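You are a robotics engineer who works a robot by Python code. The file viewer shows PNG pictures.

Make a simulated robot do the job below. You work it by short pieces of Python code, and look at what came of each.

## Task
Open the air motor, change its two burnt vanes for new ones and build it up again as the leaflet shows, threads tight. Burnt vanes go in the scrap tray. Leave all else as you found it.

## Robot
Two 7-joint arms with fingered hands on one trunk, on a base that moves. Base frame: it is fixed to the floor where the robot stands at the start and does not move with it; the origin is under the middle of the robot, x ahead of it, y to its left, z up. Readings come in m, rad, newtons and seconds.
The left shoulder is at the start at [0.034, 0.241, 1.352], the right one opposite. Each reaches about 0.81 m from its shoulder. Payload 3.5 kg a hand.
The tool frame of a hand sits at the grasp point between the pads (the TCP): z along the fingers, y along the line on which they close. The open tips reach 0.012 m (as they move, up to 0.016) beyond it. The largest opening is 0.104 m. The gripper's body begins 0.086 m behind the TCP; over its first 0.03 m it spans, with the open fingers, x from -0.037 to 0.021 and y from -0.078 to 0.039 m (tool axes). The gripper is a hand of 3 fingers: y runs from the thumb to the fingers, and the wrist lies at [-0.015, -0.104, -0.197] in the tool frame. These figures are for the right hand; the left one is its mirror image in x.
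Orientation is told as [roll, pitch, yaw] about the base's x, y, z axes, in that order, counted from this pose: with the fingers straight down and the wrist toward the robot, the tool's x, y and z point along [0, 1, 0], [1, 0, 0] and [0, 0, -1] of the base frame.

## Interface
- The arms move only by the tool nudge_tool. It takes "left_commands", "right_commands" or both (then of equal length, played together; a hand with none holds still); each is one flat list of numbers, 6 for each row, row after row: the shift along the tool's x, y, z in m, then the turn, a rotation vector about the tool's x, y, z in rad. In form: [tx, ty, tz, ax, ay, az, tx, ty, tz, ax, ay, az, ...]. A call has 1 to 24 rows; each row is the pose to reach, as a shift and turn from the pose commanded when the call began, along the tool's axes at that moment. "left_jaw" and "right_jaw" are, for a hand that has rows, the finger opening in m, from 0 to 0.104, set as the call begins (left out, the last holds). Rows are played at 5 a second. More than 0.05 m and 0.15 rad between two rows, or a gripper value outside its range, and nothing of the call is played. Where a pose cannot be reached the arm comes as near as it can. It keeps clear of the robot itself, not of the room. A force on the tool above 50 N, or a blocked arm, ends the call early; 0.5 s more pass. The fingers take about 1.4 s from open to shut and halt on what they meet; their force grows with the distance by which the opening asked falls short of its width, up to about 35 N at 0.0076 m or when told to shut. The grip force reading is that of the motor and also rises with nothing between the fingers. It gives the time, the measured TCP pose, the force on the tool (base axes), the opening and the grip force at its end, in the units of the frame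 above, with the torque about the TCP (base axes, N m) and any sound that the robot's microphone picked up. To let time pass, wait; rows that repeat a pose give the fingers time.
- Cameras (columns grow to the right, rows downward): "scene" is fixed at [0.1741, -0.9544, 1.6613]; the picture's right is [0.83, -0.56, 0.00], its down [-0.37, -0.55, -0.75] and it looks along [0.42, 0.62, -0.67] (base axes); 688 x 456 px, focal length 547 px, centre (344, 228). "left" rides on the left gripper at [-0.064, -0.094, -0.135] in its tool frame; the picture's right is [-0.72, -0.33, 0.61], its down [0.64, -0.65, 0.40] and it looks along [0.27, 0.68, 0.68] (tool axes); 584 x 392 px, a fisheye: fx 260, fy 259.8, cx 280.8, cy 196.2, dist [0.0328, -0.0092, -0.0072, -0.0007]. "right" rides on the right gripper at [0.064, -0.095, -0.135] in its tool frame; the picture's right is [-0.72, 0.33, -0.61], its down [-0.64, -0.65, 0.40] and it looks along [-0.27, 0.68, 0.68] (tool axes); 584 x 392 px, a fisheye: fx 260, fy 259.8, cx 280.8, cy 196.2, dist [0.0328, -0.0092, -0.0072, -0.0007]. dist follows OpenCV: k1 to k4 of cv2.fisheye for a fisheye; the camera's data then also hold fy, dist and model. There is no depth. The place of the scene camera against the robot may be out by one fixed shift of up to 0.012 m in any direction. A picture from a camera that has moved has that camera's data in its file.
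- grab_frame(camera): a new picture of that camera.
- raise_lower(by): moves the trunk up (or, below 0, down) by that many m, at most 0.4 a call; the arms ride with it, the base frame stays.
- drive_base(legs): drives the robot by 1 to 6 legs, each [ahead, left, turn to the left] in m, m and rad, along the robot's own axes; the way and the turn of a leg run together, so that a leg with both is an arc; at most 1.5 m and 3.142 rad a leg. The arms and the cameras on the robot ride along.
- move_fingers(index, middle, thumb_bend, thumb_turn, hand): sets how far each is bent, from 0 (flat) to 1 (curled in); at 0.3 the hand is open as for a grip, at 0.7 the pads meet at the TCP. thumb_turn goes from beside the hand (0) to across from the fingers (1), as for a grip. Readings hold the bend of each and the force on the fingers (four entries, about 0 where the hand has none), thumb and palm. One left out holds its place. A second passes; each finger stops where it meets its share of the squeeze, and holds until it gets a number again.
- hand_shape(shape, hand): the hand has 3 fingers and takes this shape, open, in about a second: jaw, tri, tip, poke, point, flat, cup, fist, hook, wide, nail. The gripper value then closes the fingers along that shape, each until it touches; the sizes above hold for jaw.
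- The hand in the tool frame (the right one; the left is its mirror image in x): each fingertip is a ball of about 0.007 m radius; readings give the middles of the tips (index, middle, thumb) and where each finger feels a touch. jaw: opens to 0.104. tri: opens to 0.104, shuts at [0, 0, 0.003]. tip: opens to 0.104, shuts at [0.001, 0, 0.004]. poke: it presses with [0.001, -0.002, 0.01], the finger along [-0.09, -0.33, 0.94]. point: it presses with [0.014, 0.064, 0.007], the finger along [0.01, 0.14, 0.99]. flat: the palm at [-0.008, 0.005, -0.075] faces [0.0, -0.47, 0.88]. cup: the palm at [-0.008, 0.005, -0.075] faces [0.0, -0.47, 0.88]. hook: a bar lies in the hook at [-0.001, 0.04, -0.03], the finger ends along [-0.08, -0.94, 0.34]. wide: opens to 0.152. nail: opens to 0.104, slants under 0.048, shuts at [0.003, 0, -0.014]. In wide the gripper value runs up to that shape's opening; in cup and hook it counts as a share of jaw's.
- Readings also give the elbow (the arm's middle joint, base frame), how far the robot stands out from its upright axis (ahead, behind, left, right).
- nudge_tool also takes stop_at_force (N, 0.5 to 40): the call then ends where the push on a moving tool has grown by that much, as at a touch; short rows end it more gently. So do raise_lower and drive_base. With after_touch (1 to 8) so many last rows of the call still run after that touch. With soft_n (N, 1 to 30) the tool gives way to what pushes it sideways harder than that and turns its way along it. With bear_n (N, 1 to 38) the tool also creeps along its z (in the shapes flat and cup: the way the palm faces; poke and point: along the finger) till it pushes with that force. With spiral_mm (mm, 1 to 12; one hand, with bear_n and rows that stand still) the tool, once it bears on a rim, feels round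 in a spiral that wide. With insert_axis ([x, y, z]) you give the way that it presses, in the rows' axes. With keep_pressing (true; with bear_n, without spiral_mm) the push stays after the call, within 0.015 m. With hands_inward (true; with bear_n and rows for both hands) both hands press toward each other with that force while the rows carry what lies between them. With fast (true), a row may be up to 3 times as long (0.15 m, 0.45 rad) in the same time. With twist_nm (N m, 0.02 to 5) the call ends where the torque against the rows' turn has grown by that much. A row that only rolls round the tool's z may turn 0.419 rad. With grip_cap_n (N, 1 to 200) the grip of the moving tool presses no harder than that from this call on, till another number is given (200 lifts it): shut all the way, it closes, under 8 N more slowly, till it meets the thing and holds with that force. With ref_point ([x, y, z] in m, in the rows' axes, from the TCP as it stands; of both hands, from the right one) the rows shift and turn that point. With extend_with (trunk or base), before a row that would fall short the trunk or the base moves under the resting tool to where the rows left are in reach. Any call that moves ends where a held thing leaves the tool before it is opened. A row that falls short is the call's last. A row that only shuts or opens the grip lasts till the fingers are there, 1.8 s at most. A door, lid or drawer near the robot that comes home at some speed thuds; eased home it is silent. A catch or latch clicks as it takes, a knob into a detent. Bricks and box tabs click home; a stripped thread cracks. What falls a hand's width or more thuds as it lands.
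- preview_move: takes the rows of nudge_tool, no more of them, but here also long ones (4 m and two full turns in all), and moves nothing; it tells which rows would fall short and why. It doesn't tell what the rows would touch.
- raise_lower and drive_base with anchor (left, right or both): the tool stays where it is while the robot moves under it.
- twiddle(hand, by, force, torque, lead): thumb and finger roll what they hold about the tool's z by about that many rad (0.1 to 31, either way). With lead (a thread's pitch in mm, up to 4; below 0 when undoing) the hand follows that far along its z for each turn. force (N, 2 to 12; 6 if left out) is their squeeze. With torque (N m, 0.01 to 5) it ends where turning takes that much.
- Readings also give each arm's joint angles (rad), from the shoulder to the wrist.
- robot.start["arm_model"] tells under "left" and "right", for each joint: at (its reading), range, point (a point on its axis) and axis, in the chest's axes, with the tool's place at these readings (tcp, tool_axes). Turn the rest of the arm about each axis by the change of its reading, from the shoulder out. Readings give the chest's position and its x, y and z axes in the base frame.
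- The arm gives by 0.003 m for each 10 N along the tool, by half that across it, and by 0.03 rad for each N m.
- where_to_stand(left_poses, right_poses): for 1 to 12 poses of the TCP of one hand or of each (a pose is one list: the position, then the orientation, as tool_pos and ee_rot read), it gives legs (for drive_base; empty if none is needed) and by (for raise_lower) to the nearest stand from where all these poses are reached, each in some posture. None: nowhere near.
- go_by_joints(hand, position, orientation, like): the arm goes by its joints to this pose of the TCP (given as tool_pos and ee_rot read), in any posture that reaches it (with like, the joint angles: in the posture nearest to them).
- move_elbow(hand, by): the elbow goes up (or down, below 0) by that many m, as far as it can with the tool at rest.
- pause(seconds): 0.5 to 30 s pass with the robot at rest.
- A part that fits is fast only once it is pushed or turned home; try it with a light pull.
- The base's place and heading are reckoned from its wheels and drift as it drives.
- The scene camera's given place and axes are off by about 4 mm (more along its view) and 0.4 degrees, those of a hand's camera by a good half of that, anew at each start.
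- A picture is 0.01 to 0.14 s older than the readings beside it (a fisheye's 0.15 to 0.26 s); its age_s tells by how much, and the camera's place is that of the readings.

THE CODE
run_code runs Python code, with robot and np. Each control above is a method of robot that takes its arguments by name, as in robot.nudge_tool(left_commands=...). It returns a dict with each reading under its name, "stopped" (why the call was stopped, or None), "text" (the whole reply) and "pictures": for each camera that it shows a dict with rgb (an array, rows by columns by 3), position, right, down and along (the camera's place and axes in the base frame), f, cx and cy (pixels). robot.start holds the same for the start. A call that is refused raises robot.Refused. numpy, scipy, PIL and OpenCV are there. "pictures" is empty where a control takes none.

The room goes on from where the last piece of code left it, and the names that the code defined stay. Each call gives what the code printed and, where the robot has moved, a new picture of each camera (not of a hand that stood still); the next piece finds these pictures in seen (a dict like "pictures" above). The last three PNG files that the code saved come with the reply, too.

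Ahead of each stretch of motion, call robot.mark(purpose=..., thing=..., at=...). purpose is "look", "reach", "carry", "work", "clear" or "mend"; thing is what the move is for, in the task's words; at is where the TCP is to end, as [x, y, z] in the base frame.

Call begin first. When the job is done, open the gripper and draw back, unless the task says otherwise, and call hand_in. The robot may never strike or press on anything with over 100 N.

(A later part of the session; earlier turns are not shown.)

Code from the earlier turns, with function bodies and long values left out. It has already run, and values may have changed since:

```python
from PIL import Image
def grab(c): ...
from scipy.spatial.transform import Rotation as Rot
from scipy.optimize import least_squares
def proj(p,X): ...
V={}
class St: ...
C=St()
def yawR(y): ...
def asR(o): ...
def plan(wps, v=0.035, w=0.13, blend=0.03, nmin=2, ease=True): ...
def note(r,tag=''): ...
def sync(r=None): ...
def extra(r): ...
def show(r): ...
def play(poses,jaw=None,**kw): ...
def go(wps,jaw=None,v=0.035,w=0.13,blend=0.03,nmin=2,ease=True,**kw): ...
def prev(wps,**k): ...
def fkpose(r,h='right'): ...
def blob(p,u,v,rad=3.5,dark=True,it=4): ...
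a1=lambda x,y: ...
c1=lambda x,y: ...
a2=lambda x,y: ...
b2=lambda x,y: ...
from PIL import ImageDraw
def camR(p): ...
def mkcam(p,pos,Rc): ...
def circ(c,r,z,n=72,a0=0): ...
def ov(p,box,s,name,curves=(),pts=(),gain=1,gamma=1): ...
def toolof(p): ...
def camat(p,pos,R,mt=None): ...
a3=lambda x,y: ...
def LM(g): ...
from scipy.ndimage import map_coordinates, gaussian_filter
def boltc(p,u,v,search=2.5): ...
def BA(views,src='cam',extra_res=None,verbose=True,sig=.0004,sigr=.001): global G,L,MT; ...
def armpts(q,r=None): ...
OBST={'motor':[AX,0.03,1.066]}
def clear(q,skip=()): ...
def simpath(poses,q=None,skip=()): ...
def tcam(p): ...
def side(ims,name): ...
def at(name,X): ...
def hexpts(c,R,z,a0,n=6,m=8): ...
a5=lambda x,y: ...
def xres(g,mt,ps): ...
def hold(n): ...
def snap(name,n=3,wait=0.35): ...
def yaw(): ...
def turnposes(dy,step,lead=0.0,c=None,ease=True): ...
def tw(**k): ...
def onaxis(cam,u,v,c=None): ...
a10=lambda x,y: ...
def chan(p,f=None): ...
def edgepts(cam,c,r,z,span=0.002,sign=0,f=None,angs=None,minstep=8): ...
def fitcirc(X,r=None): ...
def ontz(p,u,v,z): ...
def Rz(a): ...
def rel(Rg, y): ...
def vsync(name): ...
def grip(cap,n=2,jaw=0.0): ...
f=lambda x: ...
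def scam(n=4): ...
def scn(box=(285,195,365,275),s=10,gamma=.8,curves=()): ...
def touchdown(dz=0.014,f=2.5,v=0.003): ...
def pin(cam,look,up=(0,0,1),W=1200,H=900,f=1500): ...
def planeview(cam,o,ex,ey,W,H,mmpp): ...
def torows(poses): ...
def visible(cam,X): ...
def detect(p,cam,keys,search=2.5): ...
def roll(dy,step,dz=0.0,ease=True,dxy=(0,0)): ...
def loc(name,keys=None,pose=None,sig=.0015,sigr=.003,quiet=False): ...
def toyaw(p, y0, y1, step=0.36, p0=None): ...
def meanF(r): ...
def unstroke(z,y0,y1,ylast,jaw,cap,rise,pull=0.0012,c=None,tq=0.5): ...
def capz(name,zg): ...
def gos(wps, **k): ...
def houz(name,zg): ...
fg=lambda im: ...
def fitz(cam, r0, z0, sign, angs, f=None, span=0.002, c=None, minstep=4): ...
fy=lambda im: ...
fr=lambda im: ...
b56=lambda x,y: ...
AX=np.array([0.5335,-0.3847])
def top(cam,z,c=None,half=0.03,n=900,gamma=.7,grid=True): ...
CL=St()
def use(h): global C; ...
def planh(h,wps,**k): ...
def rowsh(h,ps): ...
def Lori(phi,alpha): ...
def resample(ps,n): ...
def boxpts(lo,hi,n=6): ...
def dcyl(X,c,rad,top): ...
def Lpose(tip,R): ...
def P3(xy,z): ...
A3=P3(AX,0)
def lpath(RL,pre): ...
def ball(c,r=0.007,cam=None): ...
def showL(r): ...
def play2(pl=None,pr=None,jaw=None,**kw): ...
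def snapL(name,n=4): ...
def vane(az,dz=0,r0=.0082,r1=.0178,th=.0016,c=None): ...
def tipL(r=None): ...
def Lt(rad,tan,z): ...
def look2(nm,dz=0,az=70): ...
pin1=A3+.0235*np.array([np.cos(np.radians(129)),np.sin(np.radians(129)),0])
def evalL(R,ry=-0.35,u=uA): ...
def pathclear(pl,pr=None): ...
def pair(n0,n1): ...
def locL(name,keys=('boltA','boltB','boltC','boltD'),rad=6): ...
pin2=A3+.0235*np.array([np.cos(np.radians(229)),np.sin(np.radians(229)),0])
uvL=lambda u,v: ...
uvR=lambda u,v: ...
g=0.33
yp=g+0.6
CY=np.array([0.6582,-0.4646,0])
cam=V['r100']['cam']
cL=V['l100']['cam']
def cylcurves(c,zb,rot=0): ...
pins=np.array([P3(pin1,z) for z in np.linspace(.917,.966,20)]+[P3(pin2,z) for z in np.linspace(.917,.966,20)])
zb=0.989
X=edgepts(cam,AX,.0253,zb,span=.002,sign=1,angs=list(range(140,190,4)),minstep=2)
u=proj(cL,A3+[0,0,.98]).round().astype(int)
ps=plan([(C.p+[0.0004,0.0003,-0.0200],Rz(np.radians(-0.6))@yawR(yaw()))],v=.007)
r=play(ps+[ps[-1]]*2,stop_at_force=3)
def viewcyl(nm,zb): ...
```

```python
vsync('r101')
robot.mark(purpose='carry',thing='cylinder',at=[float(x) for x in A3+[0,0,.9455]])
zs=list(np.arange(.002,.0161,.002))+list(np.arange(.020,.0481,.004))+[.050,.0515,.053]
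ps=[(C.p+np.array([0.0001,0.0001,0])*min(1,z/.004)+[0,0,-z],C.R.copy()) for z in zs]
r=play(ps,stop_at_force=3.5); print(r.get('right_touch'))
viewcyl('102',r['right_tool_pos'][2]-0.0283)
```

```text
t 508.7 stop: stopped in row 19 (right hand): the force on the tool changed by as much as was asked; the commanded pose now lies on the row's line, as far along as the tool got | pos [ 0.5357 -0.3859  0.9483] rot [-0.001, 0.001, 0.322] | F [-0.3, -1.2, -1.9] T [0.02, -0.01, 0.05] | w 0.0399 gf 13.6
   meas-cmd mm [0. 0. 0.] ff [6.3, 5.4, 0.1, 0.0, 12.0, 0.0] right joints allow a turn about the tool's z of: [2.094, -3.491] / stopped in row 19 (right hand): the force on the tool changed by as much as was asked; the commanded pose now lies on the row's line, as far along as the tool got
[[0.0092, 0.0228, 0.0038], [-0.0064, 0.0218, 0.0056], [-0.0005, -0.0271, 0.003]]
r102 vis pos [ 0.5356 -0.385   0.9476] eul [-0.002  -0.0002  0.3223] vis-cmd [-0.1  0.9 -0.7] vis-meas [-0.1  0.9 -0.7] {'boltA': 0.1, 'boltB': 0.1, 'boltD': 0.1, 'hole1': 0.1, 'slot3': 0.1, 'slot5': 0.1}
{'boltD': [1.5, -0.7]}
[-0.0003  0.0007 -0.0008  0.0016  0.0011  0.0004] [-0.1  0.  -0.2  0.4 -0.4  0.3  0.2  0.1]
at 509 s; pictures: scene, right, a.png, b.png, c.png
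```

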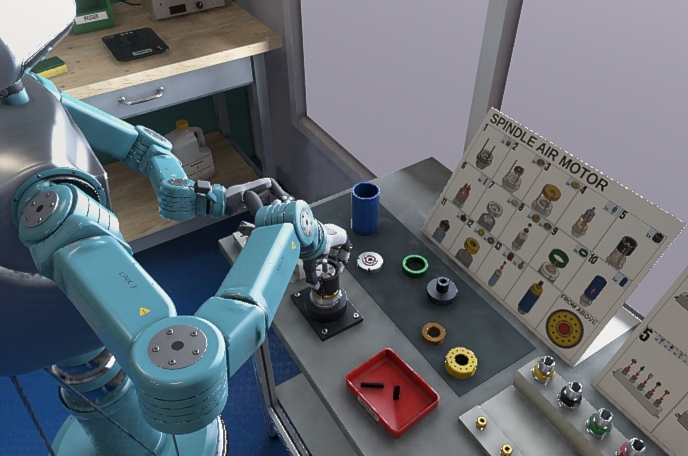

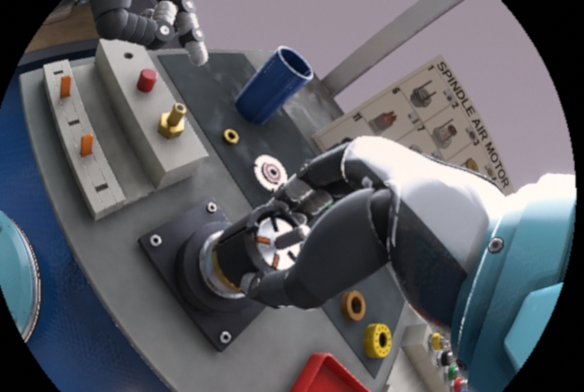

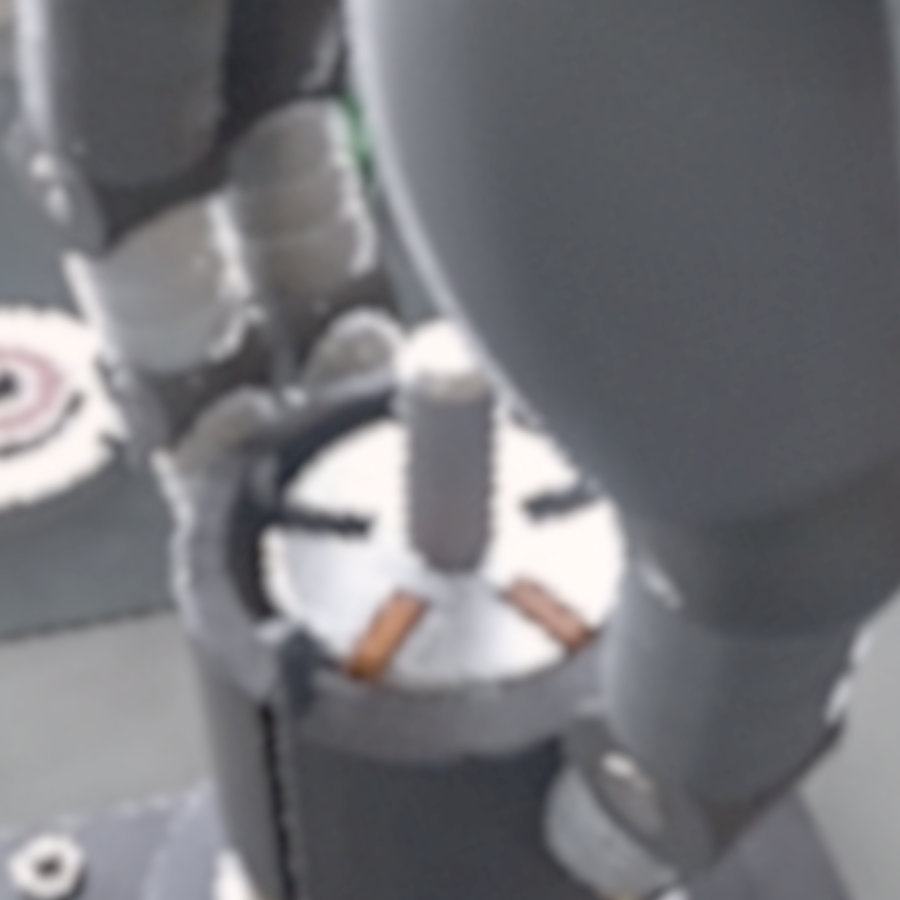

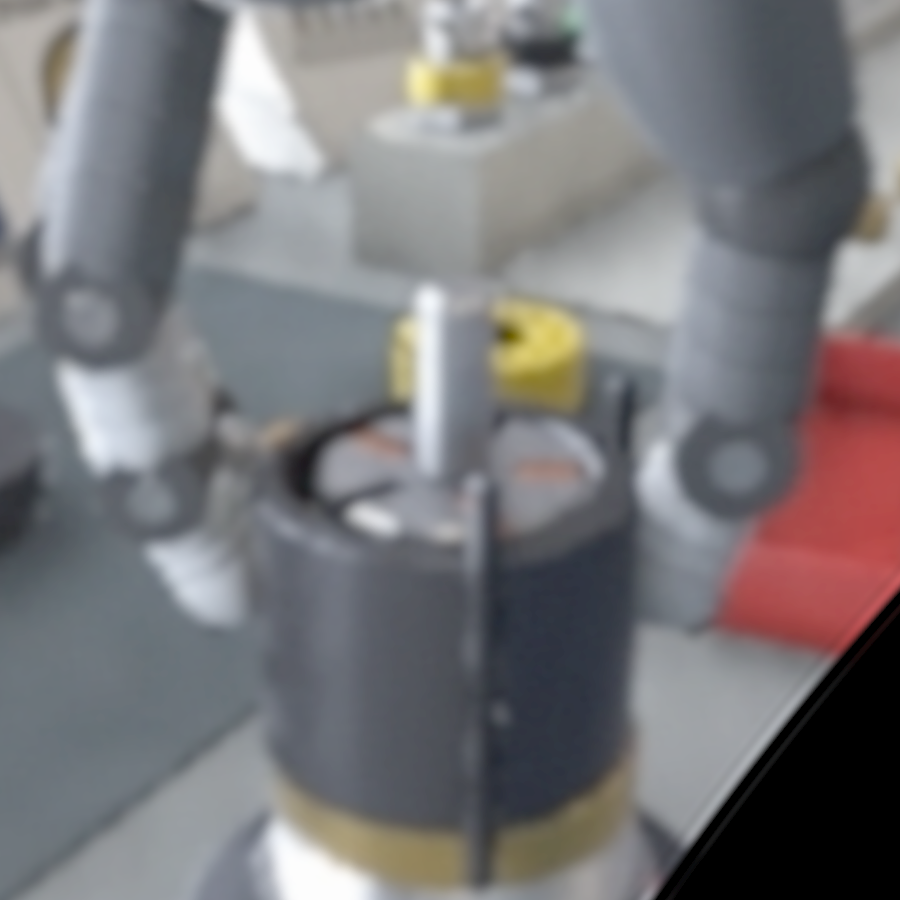

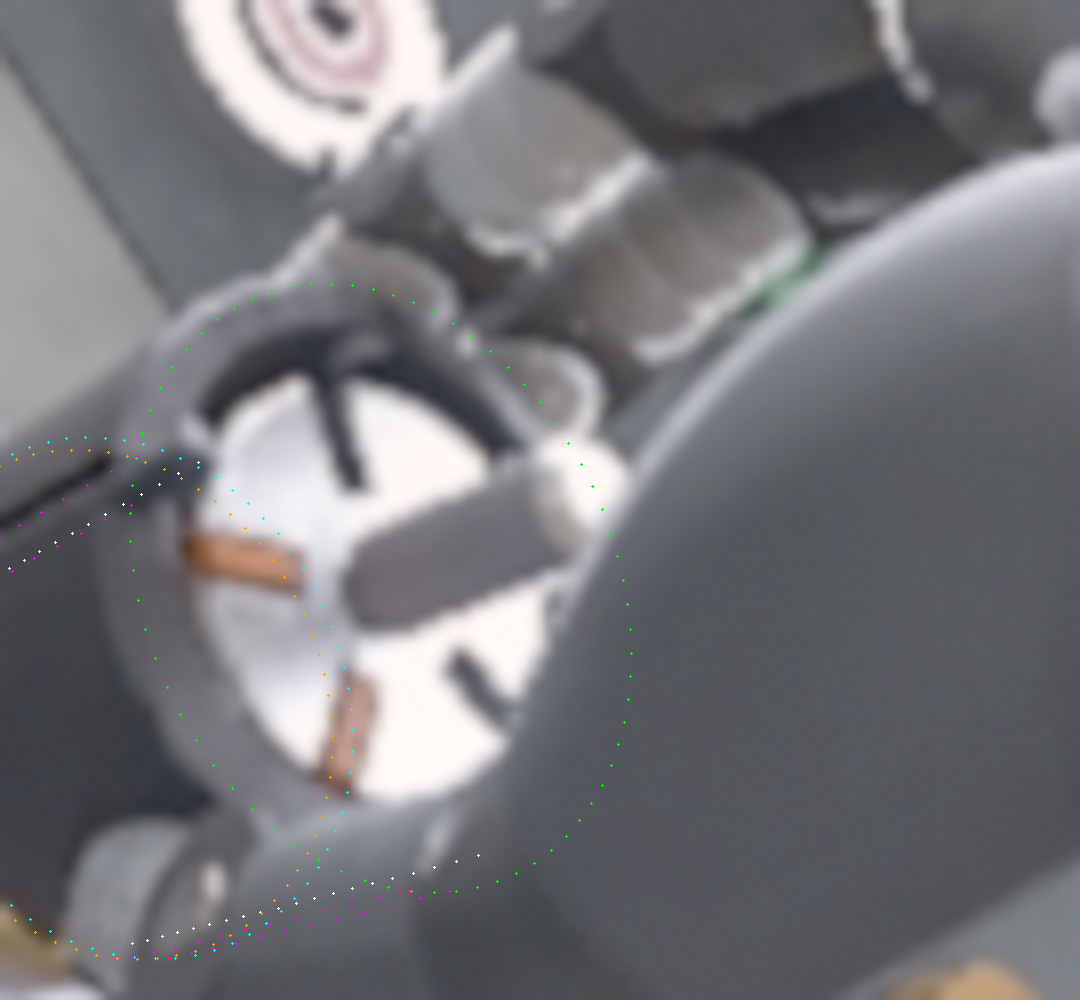

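```python
S4=np.array([L['slot4'][0],L['slot4'][1],0]); S2=np.array([L['slot2'][0],L['slot2'][1],0]); yv=np.pi/2-0.04
OBST['motor']=[AX,0.026,0.982]
Rmid=Rot.from_rotvec(Rot.from_matrix(yawR(0)@CL.R.T).as_rotvec()*0.25).as_matrix()@CL.R
for tgt,Rt in[((0.66,0.0,1.06),yawR(0)),((0.68,0.0,1.06),Rmid),((0.70,0.0,1.06),CL.R)]:
    pl=planh('l',[((0.585,-0.17,1.01),Rot.from_rotvec(Rot.from_matrix(Rt@CL.R.T).as_rotvec()*0.2).as_matrix()@CL.R),(tgt,Rt)],v=.03)
    print(len(pl),pathclear(pl),robot.preview_move(left_commands=rowsh('l',pl))['text'][:200])
wp=[(C.p+[0,0,.055],yaw()+.05),((0.505,-0.30,1.01),1.0),(S4+[0,0,.96],yv),(S4+[0,0,.92],yv),(S4+[0,0,.892],yv)]
print(simpath(plan(wp))[1:]); prev(wp)
ov(V['r102']['cam'],(50,65,120,200),7,'a.png',gamma=.8)
```

```text
13 ((0.0555, 'red', 9, 0), (0.1284, 13, 12, 0)) every row is in reach
left fingertips at the last pose, as now bent (base frame): [[0.66, -0.005, 1.057], [0.657, 0.007, 1.107], [0.657, -0.008, 1.101]]
11 ((0.055, 'red', 9, 0), (0.1311, 13, 12, 0)) every row is in reach
left fingertips at the last pose, as now bent (base frame): [[0.681, -0.006, 1.061], [0.661, 0.037, 1.081], [0.664, 0.023, 1.089]]
12 ((0.054, 'red', 9, 0), (0.131, 13, 12, 0)) every row is in reach
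left fingertips at the last pose, as now bent (base frame): [[0.702, -0.005, 1.062], [0.676, 0.039, 1.068], [0.68, 0.029, 1.08]]
(np.float64(2.1060385839762602e-06), (np.float64(0.025), 'motor', 14))
14 rows: every row is in reach
right fingertips at the last pose, as now bent (base frame): [[0.476, -0.206, 0.888], [0.494, -0.207, 0.888], [0.483, -0.262, 0.889]]
at 509 s; pictures: scene, a.png
```

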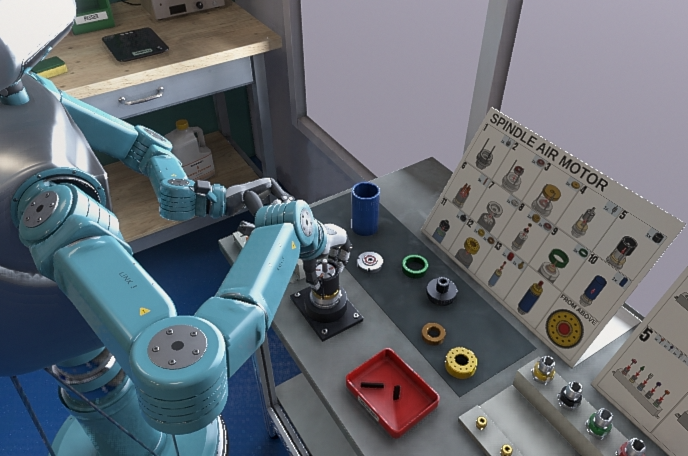

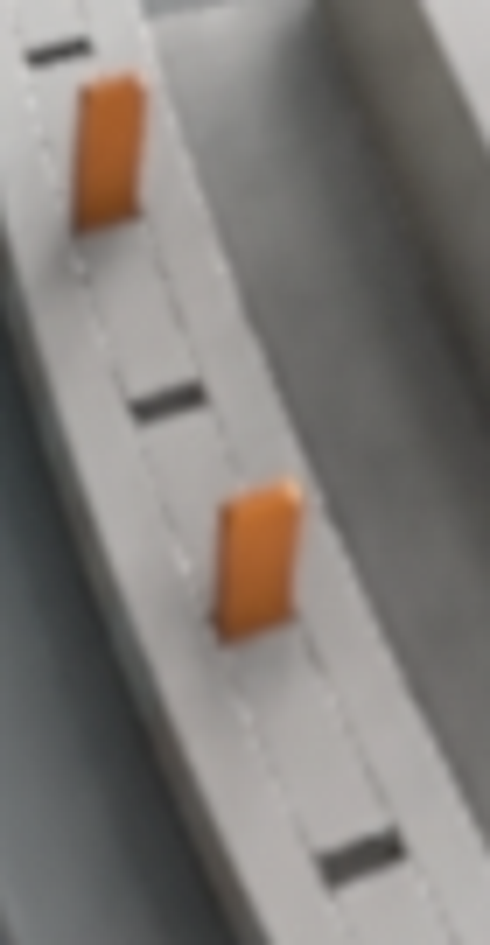

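```python
Rt=yawR(0); tgt=(0.66,0.0,1.06)
pl=planh('l',[((0.585,-0.17,1.01),Rot.from_rotvec(Rot.from_matrix(Rt@CL.R.T).as_rotvec()*0.2).as_matrix()@CL.R),(tgt,Rt)],v=.03)
pr=[(C.p+[0,0,-.0008],C.R.copy())]*3+plan([(C.p+[0,0,.058],yaw()+.1)],v=.009); pr+=[pr[-1]]
robot.mark(purpose='clear',thing='cylinder',at=[float(x) for x in pr[-1][0]])
r=play2(pl,pr,jaw=0.064)
snap('r103',wait=0); loc('r103'); top(V['r103']['cam'],.957).save('a.png')
robot.mark(purpose='reach',thing='first new vane',at=[float(x) for x in S4+[0,0,.892]])
r=robot.hand_shape(shape='tip',hand='right'); note(r)
snap('r104',wait=0); loc('r104'); top(V['r104']['cam'],.957).save('b.png')
wp=[((0.505,-0.30,1.01),1.0),(S4+[0,0,.96],yv),(S4+[0,0,.914],yv)]
ps=plan(wp,v=.03); r=play(ps+[ps[-1]]*2,jaw=0.018)
snap('r105',wait=0); loc('r105'); cam=V['r105']['cam']
def vbox(c,az,z0,z1,w=.0097,th=.0032):
    u=np.array([np.cos(az),np.sin(az),0]);t=np.cross([0,0,1],u); c=np.array([c[0],c[1],0]); pts=[]
    seg=lambda a,b,n=10:[a+(b-a)*k for k in np.linspace(0,1,n)]
    K=[c+u*w/2*a+t*th/2*b for a,b in((1,1),(1,-1),(-1,-1),(-1,1))]
    for i in range(4):
        pts+=seg(K[i]+[0,0,z0],K[i]+[0,0,z1])
        for z in(z0,z1): pts+=seg(K[i]+[0,0,z],K[(i+1)%4]+[0,0,z],6 if i%2 else 3)
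    return np.array(pts)
u=proj(cam,S4+[0,0,.885]).round().astype(int); ov(cam,(u[0]-35,u[1]-30,u[0]+35,u[1]+30),14,'c.png',curves=[vbox(S4,-.04,.869,.894)],gamma=.8)
```

```text
t 511.6 stop: None | pos [ 0.5354 -0.3843  1.0056] rot [-0.004, -0.001, 0.413] | F [0.1, -0.2, 0.3] T [-0.01, 0.01, 0.03] | w 0.0633 gf 0.1
   meas-cmd mm [-0.3  1.6 -0.7] ff [0.0, 0.0, 0.0, 0.0, 0.0, 0.1] left joints allow a turn about the tool's z of: [2.443, -1.745] / right joints allow a turn about the tool's z of: [2.618, -3.491]
t 511.6 stop: None | pos [0.6598 0.0003 1.0597] rot [-0.003, 0.002, -0.002] | F [0.3, -0.1, -0.5] T [0.01, 0.0, -0.02] | w 0.0001 gf 0.0
   L meas-cmd mm [-0.2  0.3 -0.3] ff [0.1, 0.0, 0.0, 0.0, 0.1, 0.0] tip [-0.0027, 0.0004, 0.0026] meanF None touch None
r103 vis pos [ 0.5347 -0.3841  1.0056] eul [-0.0035 -0.002   0.4167] vis-cmd [-1.   1.8 -0.7] vis-meas [-0.7  0.2 -0. ] {'boltA': 0.0, 'boltB': 0.1, 'boltD': 0.1, 'hole1': 0.1, 'slot1': 0.1, 'slot3': 0.2, 'slot5': 0.2}
r104 vis pos [ 0.5347 -0.384   1.0057] eul [-0.0037 -0.0018  0.4161] vis-cmd [-1.   1.9 -0.6] vis-meas [-0.7  0.4  0.1] {'boltA': 0.0, 'boltB': 0.1, 'boltD': 0.1, 'hole1': 0.1, 'slot1': 0.1, 'slot3': 0.2, 'slot5': 0.2}
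t 515.5 stop: None | pos [ 0.4829 -0.2321  0.913 ] rot [-0.001, 0.005, 1.531] | F [-0.3, -0.3, -0.5] T [0.0, -0.02, -0.01] | w 0.0172 gf 0.1
   meas-cmd mm [-1.3  1.4 -1. ] ff [0.1, 0.0, 0.1, 0.0, 0.0, 0.0] right joints allow a turn about the tool's z of: [0.698, -3.142]
r105 vis pos [ 0.4829 -0.2321  0.9129] eul [-0.0005  0.0017  1.5289] vis-cmd [-1.3  1.3 -1.1] vis-meas [ 0.  -0.  -0.1] {'boltA': 0.1, 'slot1': 0.1, 'slot5': 0.1}
at 516 s; pictures: scene, right, left, a.png, b.png, c.png
```

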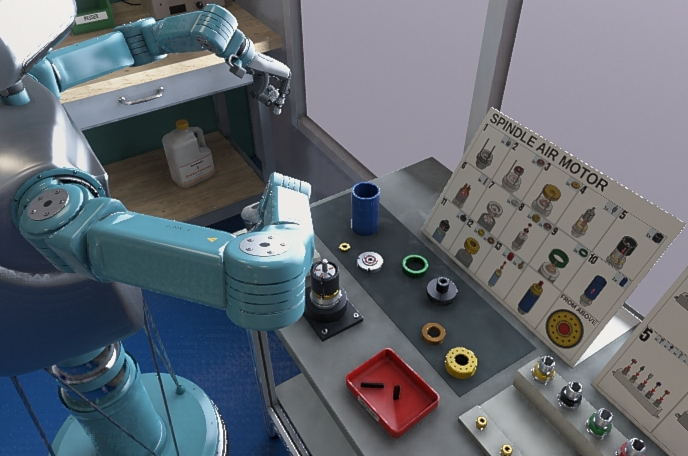

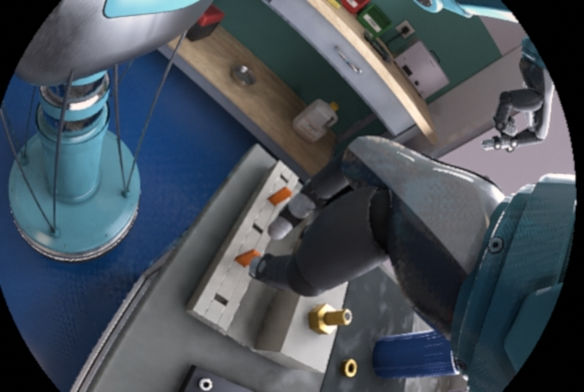

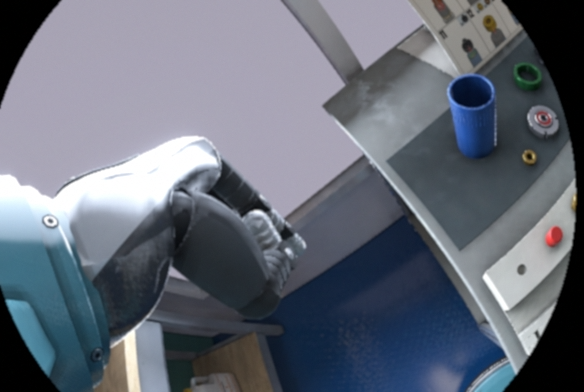

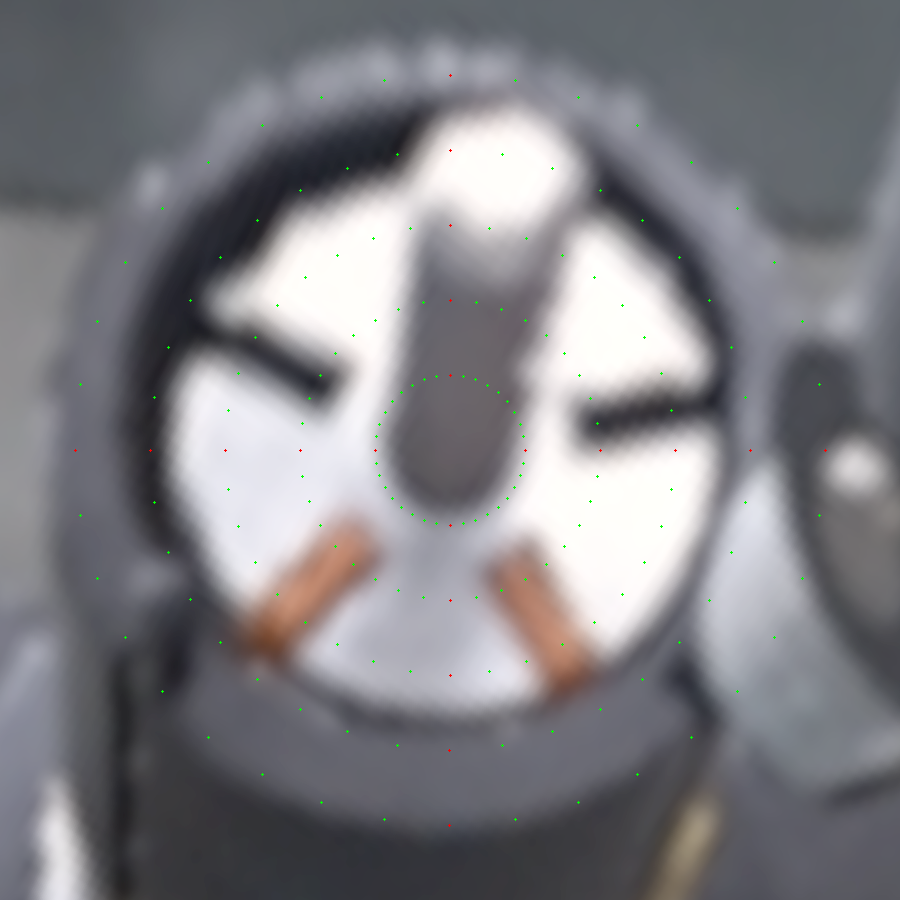

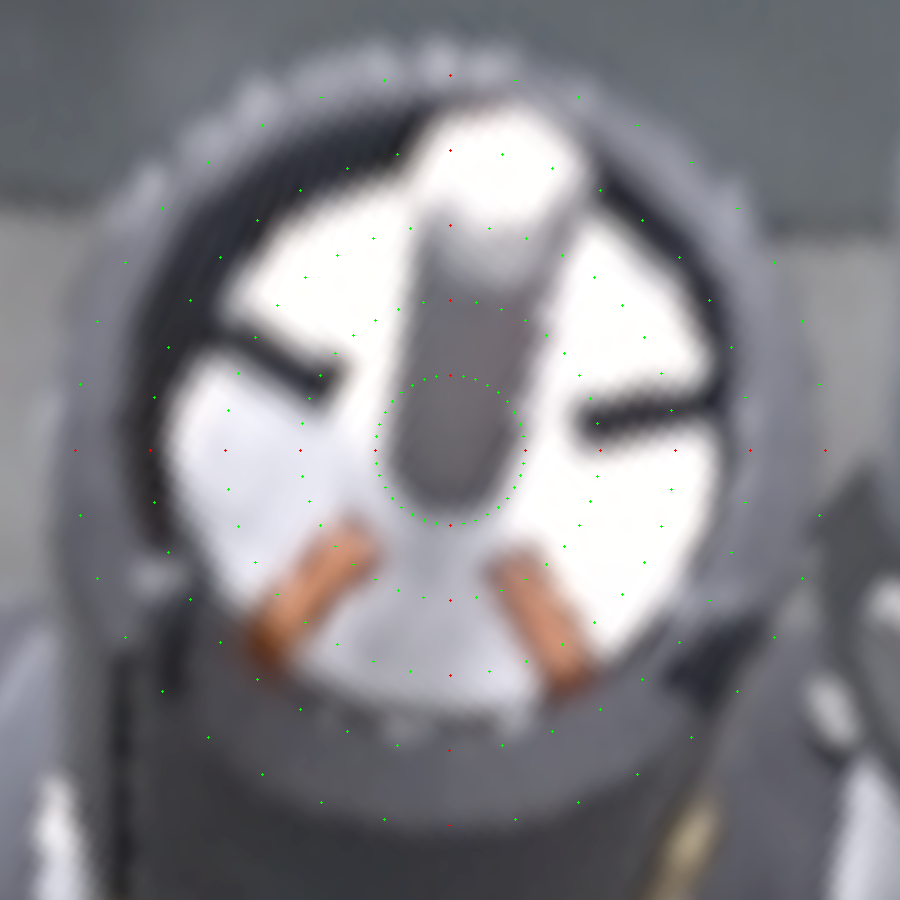

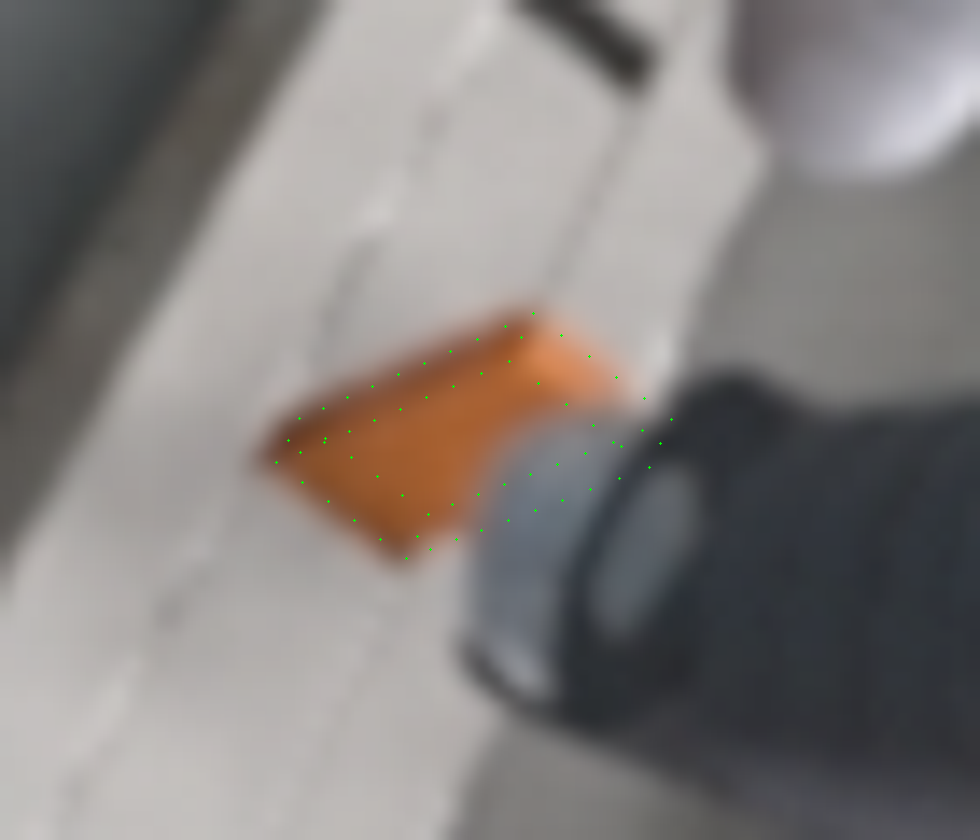

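```python
def boxK(c,R,w=.0097,th=.0032,h=.04):
    # c: middle of the vane's foot, R columns: width, thickness, length (up)
    return np.array([c+R@np.array([a*w/2,b*th/2,k*h]) for k in(0,1) for a,b in((1,1),(1,-1),(-1,-1),(-1,1))])
from scipy.spatial import ConvexHull
def silpts(cam,K,step=1.5,span=2.5,fchan=None,lo=12):
    g=cam['rgb'].astype(float); g=(g[...,0]-g[...,2])/(g.sum(2)+30)*300 if fchan is None else fchan(g)
    uv=proj(cam,K); hv=ConvexHull(uv).vertices; cen=uv.mean(0); out=[]
    for i,j in zip(hv,np.roll(hv,-1)):
        a,b=uv[i],uv[j]; Ln=np.linalg.norm(b-a); n=np.array([(b-a)[1],-(b-a)[0]])/Ln; n*=np.sign(n@((a+b)/2-cen))
        m=max(1,int((Ln-2)/step))
        for s in (np.arange(m)+.5)/m*(Ln-2)/Ln+1/Ln:
            q=proj(cam,K[i]+(K[j]-K[i])*s); t=np.linspace(-span,span,41); P=q+t[:,None]*n
            pr=map_coordinates(g,[P[:,1],P[:,0]],order=3)
            if pr[:8].max()-pr[-4:].mean()<lo: continue
            gr=-np.gradient(pr); k=gr.argmax()
            if 2<k<38:
                wv=np.clip(gr-0.5*gr[k],0,None); out.append((i,j,s,q+n*(wv@t/wv.sum()),n))
    return out
cams=[V['r102']['cam'],V['r105']['cam']]
def mkK(x): return boxK(P3(x[:2],.8688),Rot.from_rotvec([x[6],x[7],x[2]]).as_matrix(),x[3],x[4],x[5])
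x=np.array([S4[0],S4[1],-.04,.0097,.0032,.025,0,0])
for it in range(3):
    E=[silpts(c,mkK(x)) for c in cams]
    E[1]=[e for e in E[1] if not(e[3][0]>251.5 and e[3][1]>256.5)]
    f=lambda x:np.r_[[(proj(c,mkK(x)[i]+(mkK(x)[j]-mkK(x)[i])*s)-q)@n/.2 for c,Ec in zip(cams,E) for i,j,s,q,n in Ec],(x[2]+.04)/.02,x[6:]/.02]
    s=least_squares(f,x,x_scale=.001,loss='soft_l1'); x=s.x
print(x.round(4),[len(e) for e in E],np.abs(s.fun).mean()*.2); VK=mkK(x); print('top',VK[4:].mean(0))
vsync('r105'); Rg=yawR(yv)
tg=P3(VK[4:].mean(0)[:2],.8915)-Rg@np.array([0.0007,-0.0007,0])
r=gos([(tg,yv)],v=.009,stop_at_force=3)
if not r['stopped']:
    r=grip(7,n=3); snap('r106',wait=0); loc('r106'); cam=V['r106']['cam']
    u=proj(cam,S4+[0,0,.885]).round().astype(int); ov(cam,(u[0]-35,u[1]-30,u[0]+35,u[1]+30),14,'c.png',curves=[vbox(x[:2],x[2],.869,.869+x[5],x[3],x[4])],gamma=.8)
```

```text
[ 0.4839 -0.2333 -0.0239  0.0084  0.0038  0.0233 -0.0223  0.0228] [29, 25] 0.1611947567976315
top [ 0.4844 -0.2328  0.892 ]
t 516.9 stop: None | pos [ 0.4866 -0.2325  0.8925] rot [-0.001, 0.003, 1.531] | F [-0.1, -0.5, 0.2] T [0.0, 0.02, 0.0] | w 0.0172 gf 0.0
   meas-cmd mm [ 1.5 -0.4  1. ] ff [0.0, 0.0, 0.0, 0.0, 0.0, 0.1] right joints allow a turn about the tool's z of: [0.175, -3.142]
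t 518.9 stop: None | pos [ 0.4865 -0.2326  0.8928] rot [-0.001, 0.003, 1.531] | F [0.1, -1.0, 0.4] T [0.03, 0.0, -0.03] | w 0.0 gf 7.5
   meas-cmd mm [ 1.4 -0.5  1.3] ff [6.7, 0.0, 0.0, 0.0, 7.0, 0.1] right joints allow a turn about the tool's z of: [0.175, -3.142]
   tips [[0.0017, 0.0068, 0.0042], [-0.009, -0.004, -0.0566], [0.0001, -0.0074, 0.0024]] touch [[0.0015, 0.0019, 0.0038], None, [0.0, -0.0023, 0.0029]]
r106 vis pos [ 0.4859 -0.2332  0.8924] eul [-0.001   0.003   1.5309] vis-cmd [ 0.8 -1.1  0.9] vis-meas [-0.6 -0.6 -0.4] {'slot5': 0.0}
at 519 s; pictures: scene, right, c.png
```

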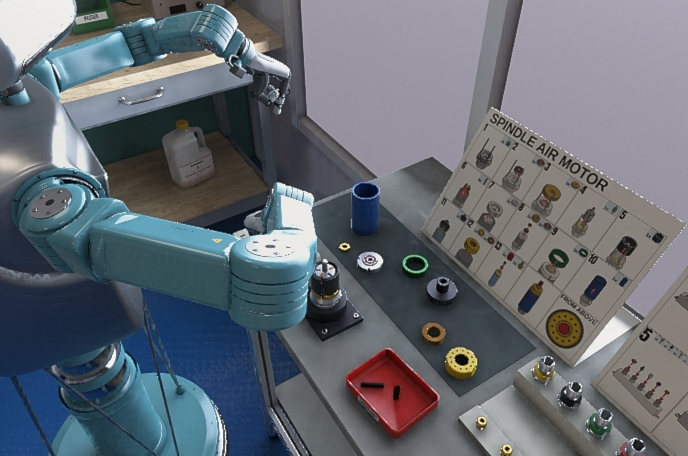

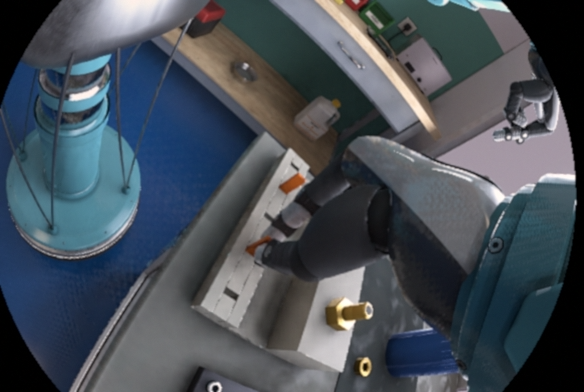

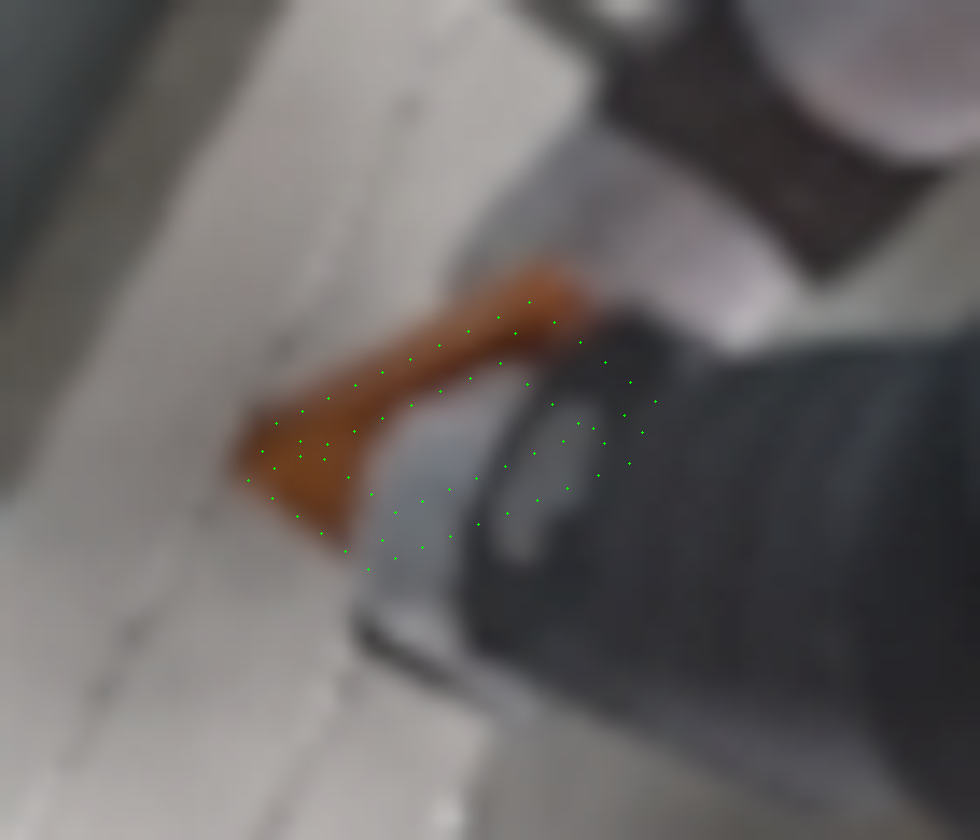

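```python
def uv_(az): a=np.radians(az); return np.array([np.cos(a),np.sin(a),0])
RC=A3+[0.0003,0.0003,0]; az1=64.0; y1=np.radians(az1+90)
tg=RC+uv_(az1)*0.0140+[0,0,1.006]
robot.mark(purpose='carry',thing='first new vane',at=[float(x) for x in tg-[0,0,.032]])
wp=[(C.p+[0,0,.03],yv),((0.495,-0.255,0.99),1.75),((0.53,-0.34,1.025),2.45),(tg+[0,0,.012],y1),(tg,y1)]
print(simpath(plan(wp))[1:]); q=prev(wp+[(tg-[0,0,.034],y1)])
if q['text'].startswith('every row'):
    ps=plan([wp[0]],v=.008,ease=False); sv=C.p.copy(); C.p=ps[-1][0].copy(); ps+=plan(wp[1:],v=.028); C.p=sv
    r=play(ps+[ps[-1]]*2); print(r.get('right_touch'),r['right_fingertips'])
    snap('r107',n=6,wait=0); loc('r107'); cam=V['r107']['cam']
    top(cam,.957).save('a.png')
    u=proj(cam,tg-[0,0,.03]).round().astype(int); pos,R=V['r107']['pose']
    ov(cam,(u[0]-35,u[1]-32,u[0]+35,u[1]+32),14,'b.png',gamma=.8)
    s=scam(8); ov(s,(295,230,355,300),14,'c.png',gamma=.7)
```

```text
(np.float64(4.733339144396177e-05), (np.float64(0.056), 'motor', 11))
13 rows: every row is in reach
right fingertips at the last pose, as now bent (base frame): [[0.534, -0.371, 0.967], [0.549, -0.366, 1.028], [0.547, -0.375, 0.969]]
t 522.8 stop: None | pos [ 0.542  -0.3725  1.0082] rot [0.002, -0.001, 2.687] | F [0.1, 0.0, 1.2] T [-0.02, 0.0, -0.01] | w 0.0 gf 7.1
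   meas-cmd mm [ 2.1 -0.7  2.2] ff [7.0, 0.0, 0.0, 0.0, 7.0, 0.0] right joints allow a turn about the tool's z of: [4.887, -1.222]
[[0.0018, 0.0021, 0.0043], None, [0.0007, -0.002, 0.0043]] [[0.0017, 0.0068, 0.0042], [-0.009, -0.0033, -0.0588], [0.0007, -0.007, 0.0032]]
r107 vis pos [ 0.5422 -0.3723  1.0064] eul [ 0.003  -0.0004  2.6853] vis-cmd [ 2.2 -0.5  0.4] vis-meas [ 0.2  0.2 -1.8] {'boltB': 0.1, 'boltC': 0.1, 'boltD': 0.0, 'hole1': 0.1}
at 523 s; pictures: scene, right, a.png, b.png, c.png
```

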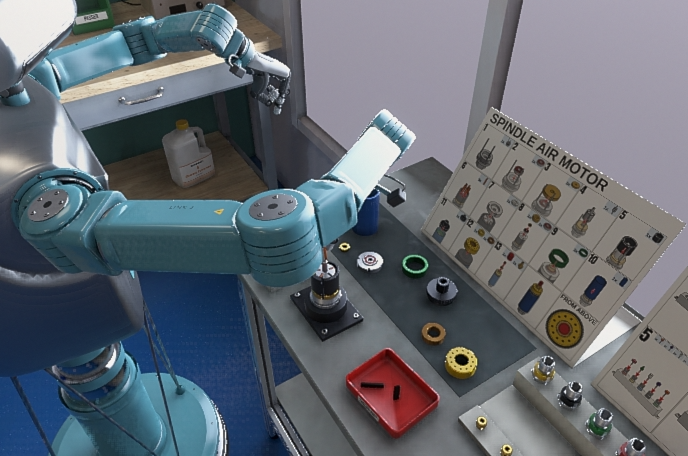

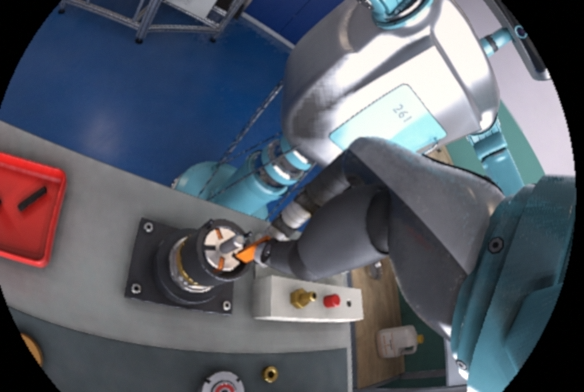

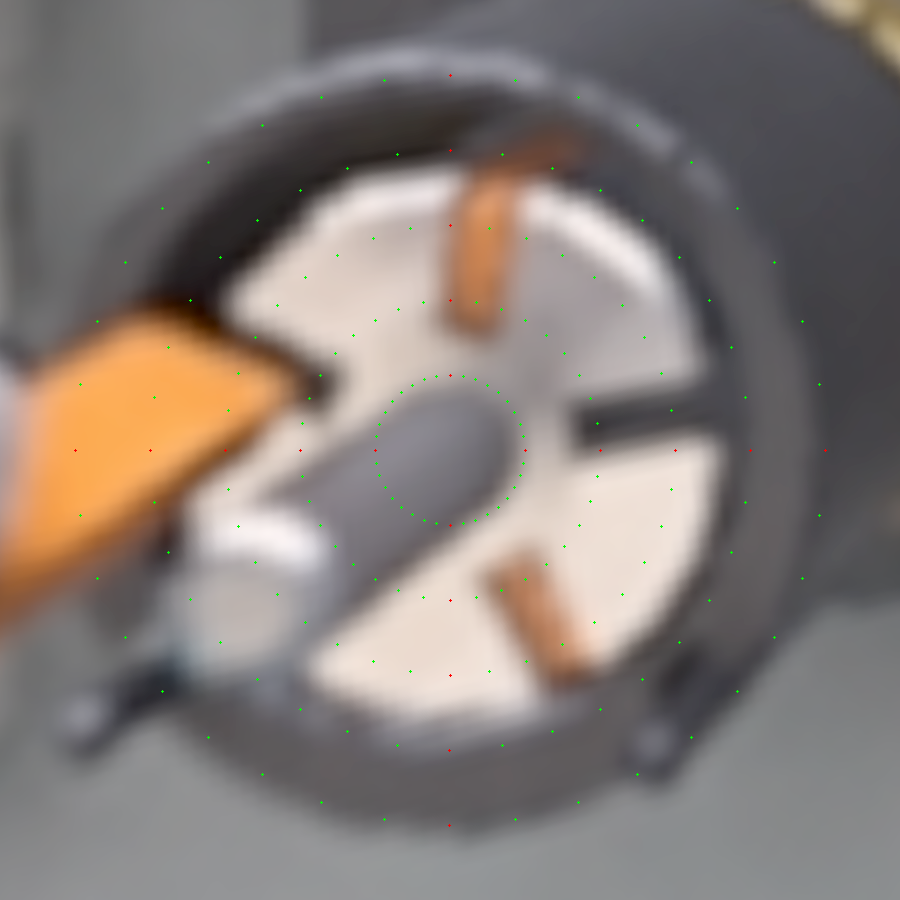

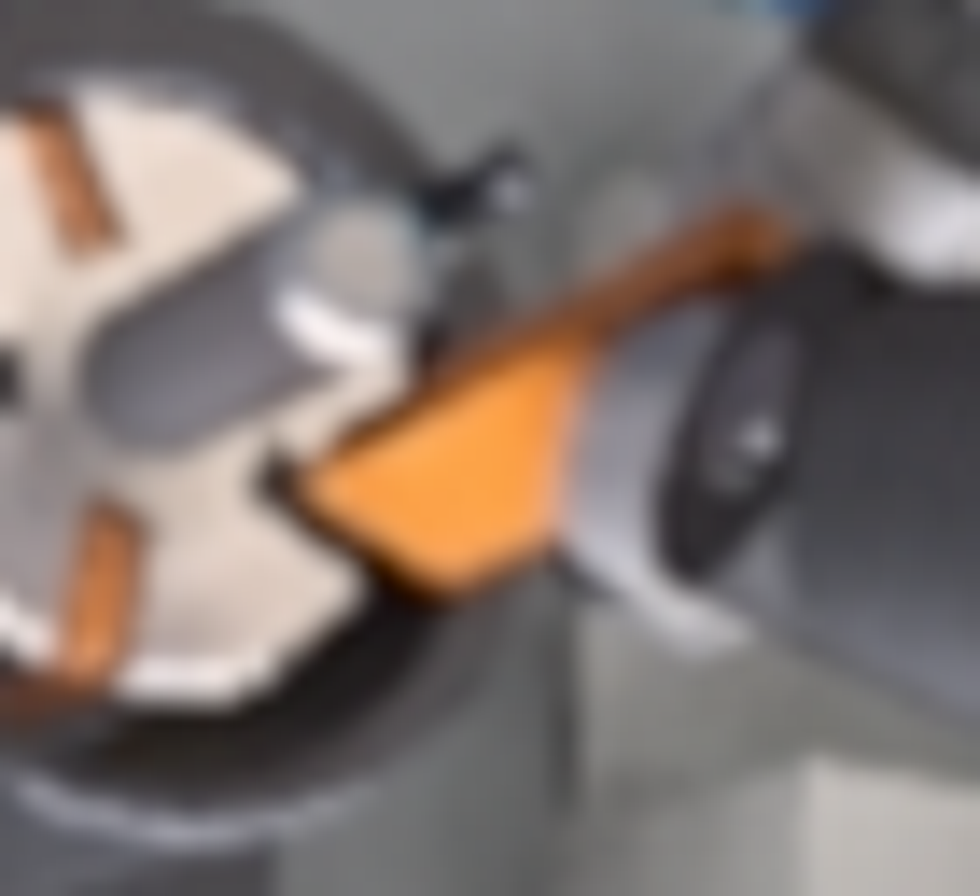

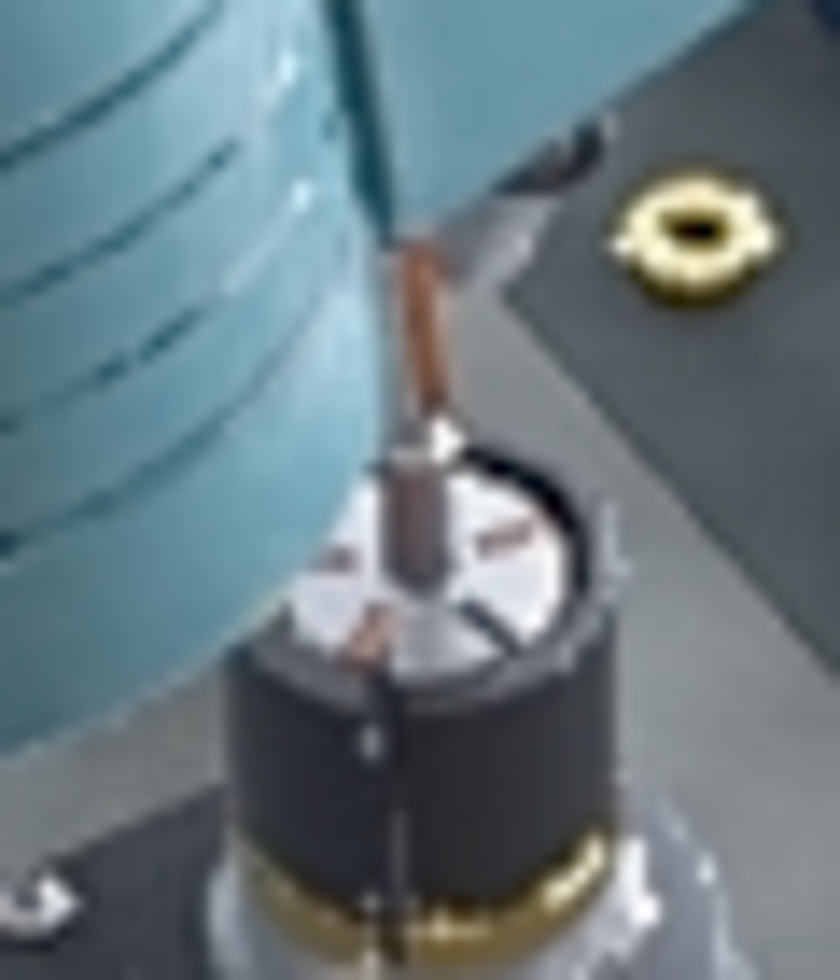

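```python
V['s107']=s
def fitvane(nm,x0=None,scene=None,show=True):
    p=V[nm]; cam=p['cam']; pos,R=p['pose']; tc=tcam(p)
    # vane in the tool frame: x = [top x, top y, top z, rx, ry, rz]
    def K(x):
        Q=Rot.from_rotvec(x[3:6]).as_matrix(); Rv=Q@np.diag([1,-1,-1]); return boxK(np.array(x[:3])+Q@[0,0,.04],Rv,VW,VT)
    x=np.array([0.003,0,-0.001,0,0,0.]) if x0 is None else np.array(x0)
    tips=np.array(p['r']['right_fingertips']); tch=p['r']['right_touch']; ym=(tch[0][1]+tch[2][1])/2*.5+.5*(tips[0][1]+tips[2][1]+.0008)/2
    th=proj(tc,tips[2]); 
    for it in range(4):
        E=silpts(tc,K(x),span=4 if it<2 else 2.2)
        E=[e for e in E if np.linalg.norm(e[3]-th)>14.5 and e[3][0]<275 and not(e[3][0]>262 and e[3][1]>243)]
        def f(x):
            k=K(x); Q=Rot.from_rotvec(x[3:6]).as_matrix()
            r=[(proj(tc,k[i]+(k[j]-k[i])*s)-q)@n/.25 for i,j,s,q,n in E]
            r+=[((np.array([0.001,ym,.0035])-x[:3])@Q[:,1])/.0003,(x[2]-ZT)/.0006,x[5]/.05]
            if scene is not None:
                sc,pts=scene
                for q in pts:   # centre line points in the scene picture
                    a,b=proj(sc,pos+R@k[:4].mean(0)),proj(sc,pos+R@k[4:].mean(0)); d=(b-a)/np.linalg.norm(b-a); r.append(((q-a)@[d[1],-d[0]])/.35)
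            return np.array(r)
        s_=least_squares(f,x,x_scale=[.001]*3+[.02]*3,loss='soft_l1'); x=s_.x
    print('top',(x[:3]*1000).round(1),'tilt deg',np.degrees(x[3:]).round(1),'foot',(K(x)[:4].mean(0)*1000).round(1),len(E),'res',np.abs(s_.fun).mean().round(2))
    if show:
        k=K(x); ed=[k[i]+(k[j]-k[i])*t for i,j in[(0,1),(1,2),(2,3),(3,0),(0,4),(1,5),(2,6),(3,7),(4,5),(5,6),(6,7),(7,4)] for t in np.linspace(0,1,9)]
        im=ov(tc,(222,222,287,282),15,None,curves=[np.array(ed)],gamma=.8); d=ImageDraw.Draw(im)
        for e in E: u,v=(e[3]+.5-[222,222])*15-.5; d.ellipse([u-2,v-2,u+2,v+2],fill='blue')
        im.save('a.png')
    return x,K(x)
VW,VT,ZT=.0095,.0032,-0.001
xv,Kv=fitvane('r107')
def ridge(sc,rows,u0,f,half=3):
    g=f(sc['rgb'].astype(float)); out=[]
    for v in rows:
        us=np.arange(int(round(u0))-half,int(round(u0))+half+1); w=g[v,us]; w=np.clip(w-0.3*w.max()-0.7*max(w.min(),0),0,None); out.append(((w@us)/w.sum(),v))
    return np.array(out)
rv=ridge(s,range(248,258),325,lambda g:g[...,0]-g[...,2]); print(rv.round(2).tolist())
rs=ridge(s,range(264,271),324.5,lambda g:230-g.mean(2)); print(rs.round(2).tolist())
print('shaft proj',proj(s,RC+[0,0,.975]),proj(s,RC+[0,0,.96]))
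pos,R=V['r107']['pose']; print('vane proj',proj(s,pos+R@Kv[4:].mean(0)),proj(s,pos+R@Kv[:4].mean(0)))
```

```text
top [ 3.3  0.9 -2.2] tilt deg [ 6.  -0.6  4.1] foot [ 3.1 -3.3 37.6] 39 res 1.58
[[324.66, 248.0], [324.63, 249.0], [324.65, 250.0], [324.76, 251.0], [324.88, 252.0], [324.96, 253.0], [325.01, 254.0], [325.04, 255.0], [325.11, 256.0], [325.19, 257.0]]
[[323.83, 264.0], [324.01, 265.0], [324.01, 266.0], [324.0, 267.0], [324.01, 268.0], [324.15, 269.0], [324.31, 270.0]]
shaft proj [324.1412 262.6551] [324.3542 268.5879]
vane proj [323.6434 244.4411] [326.5245 260.3285]
at 523 s; pictures: a.png
```

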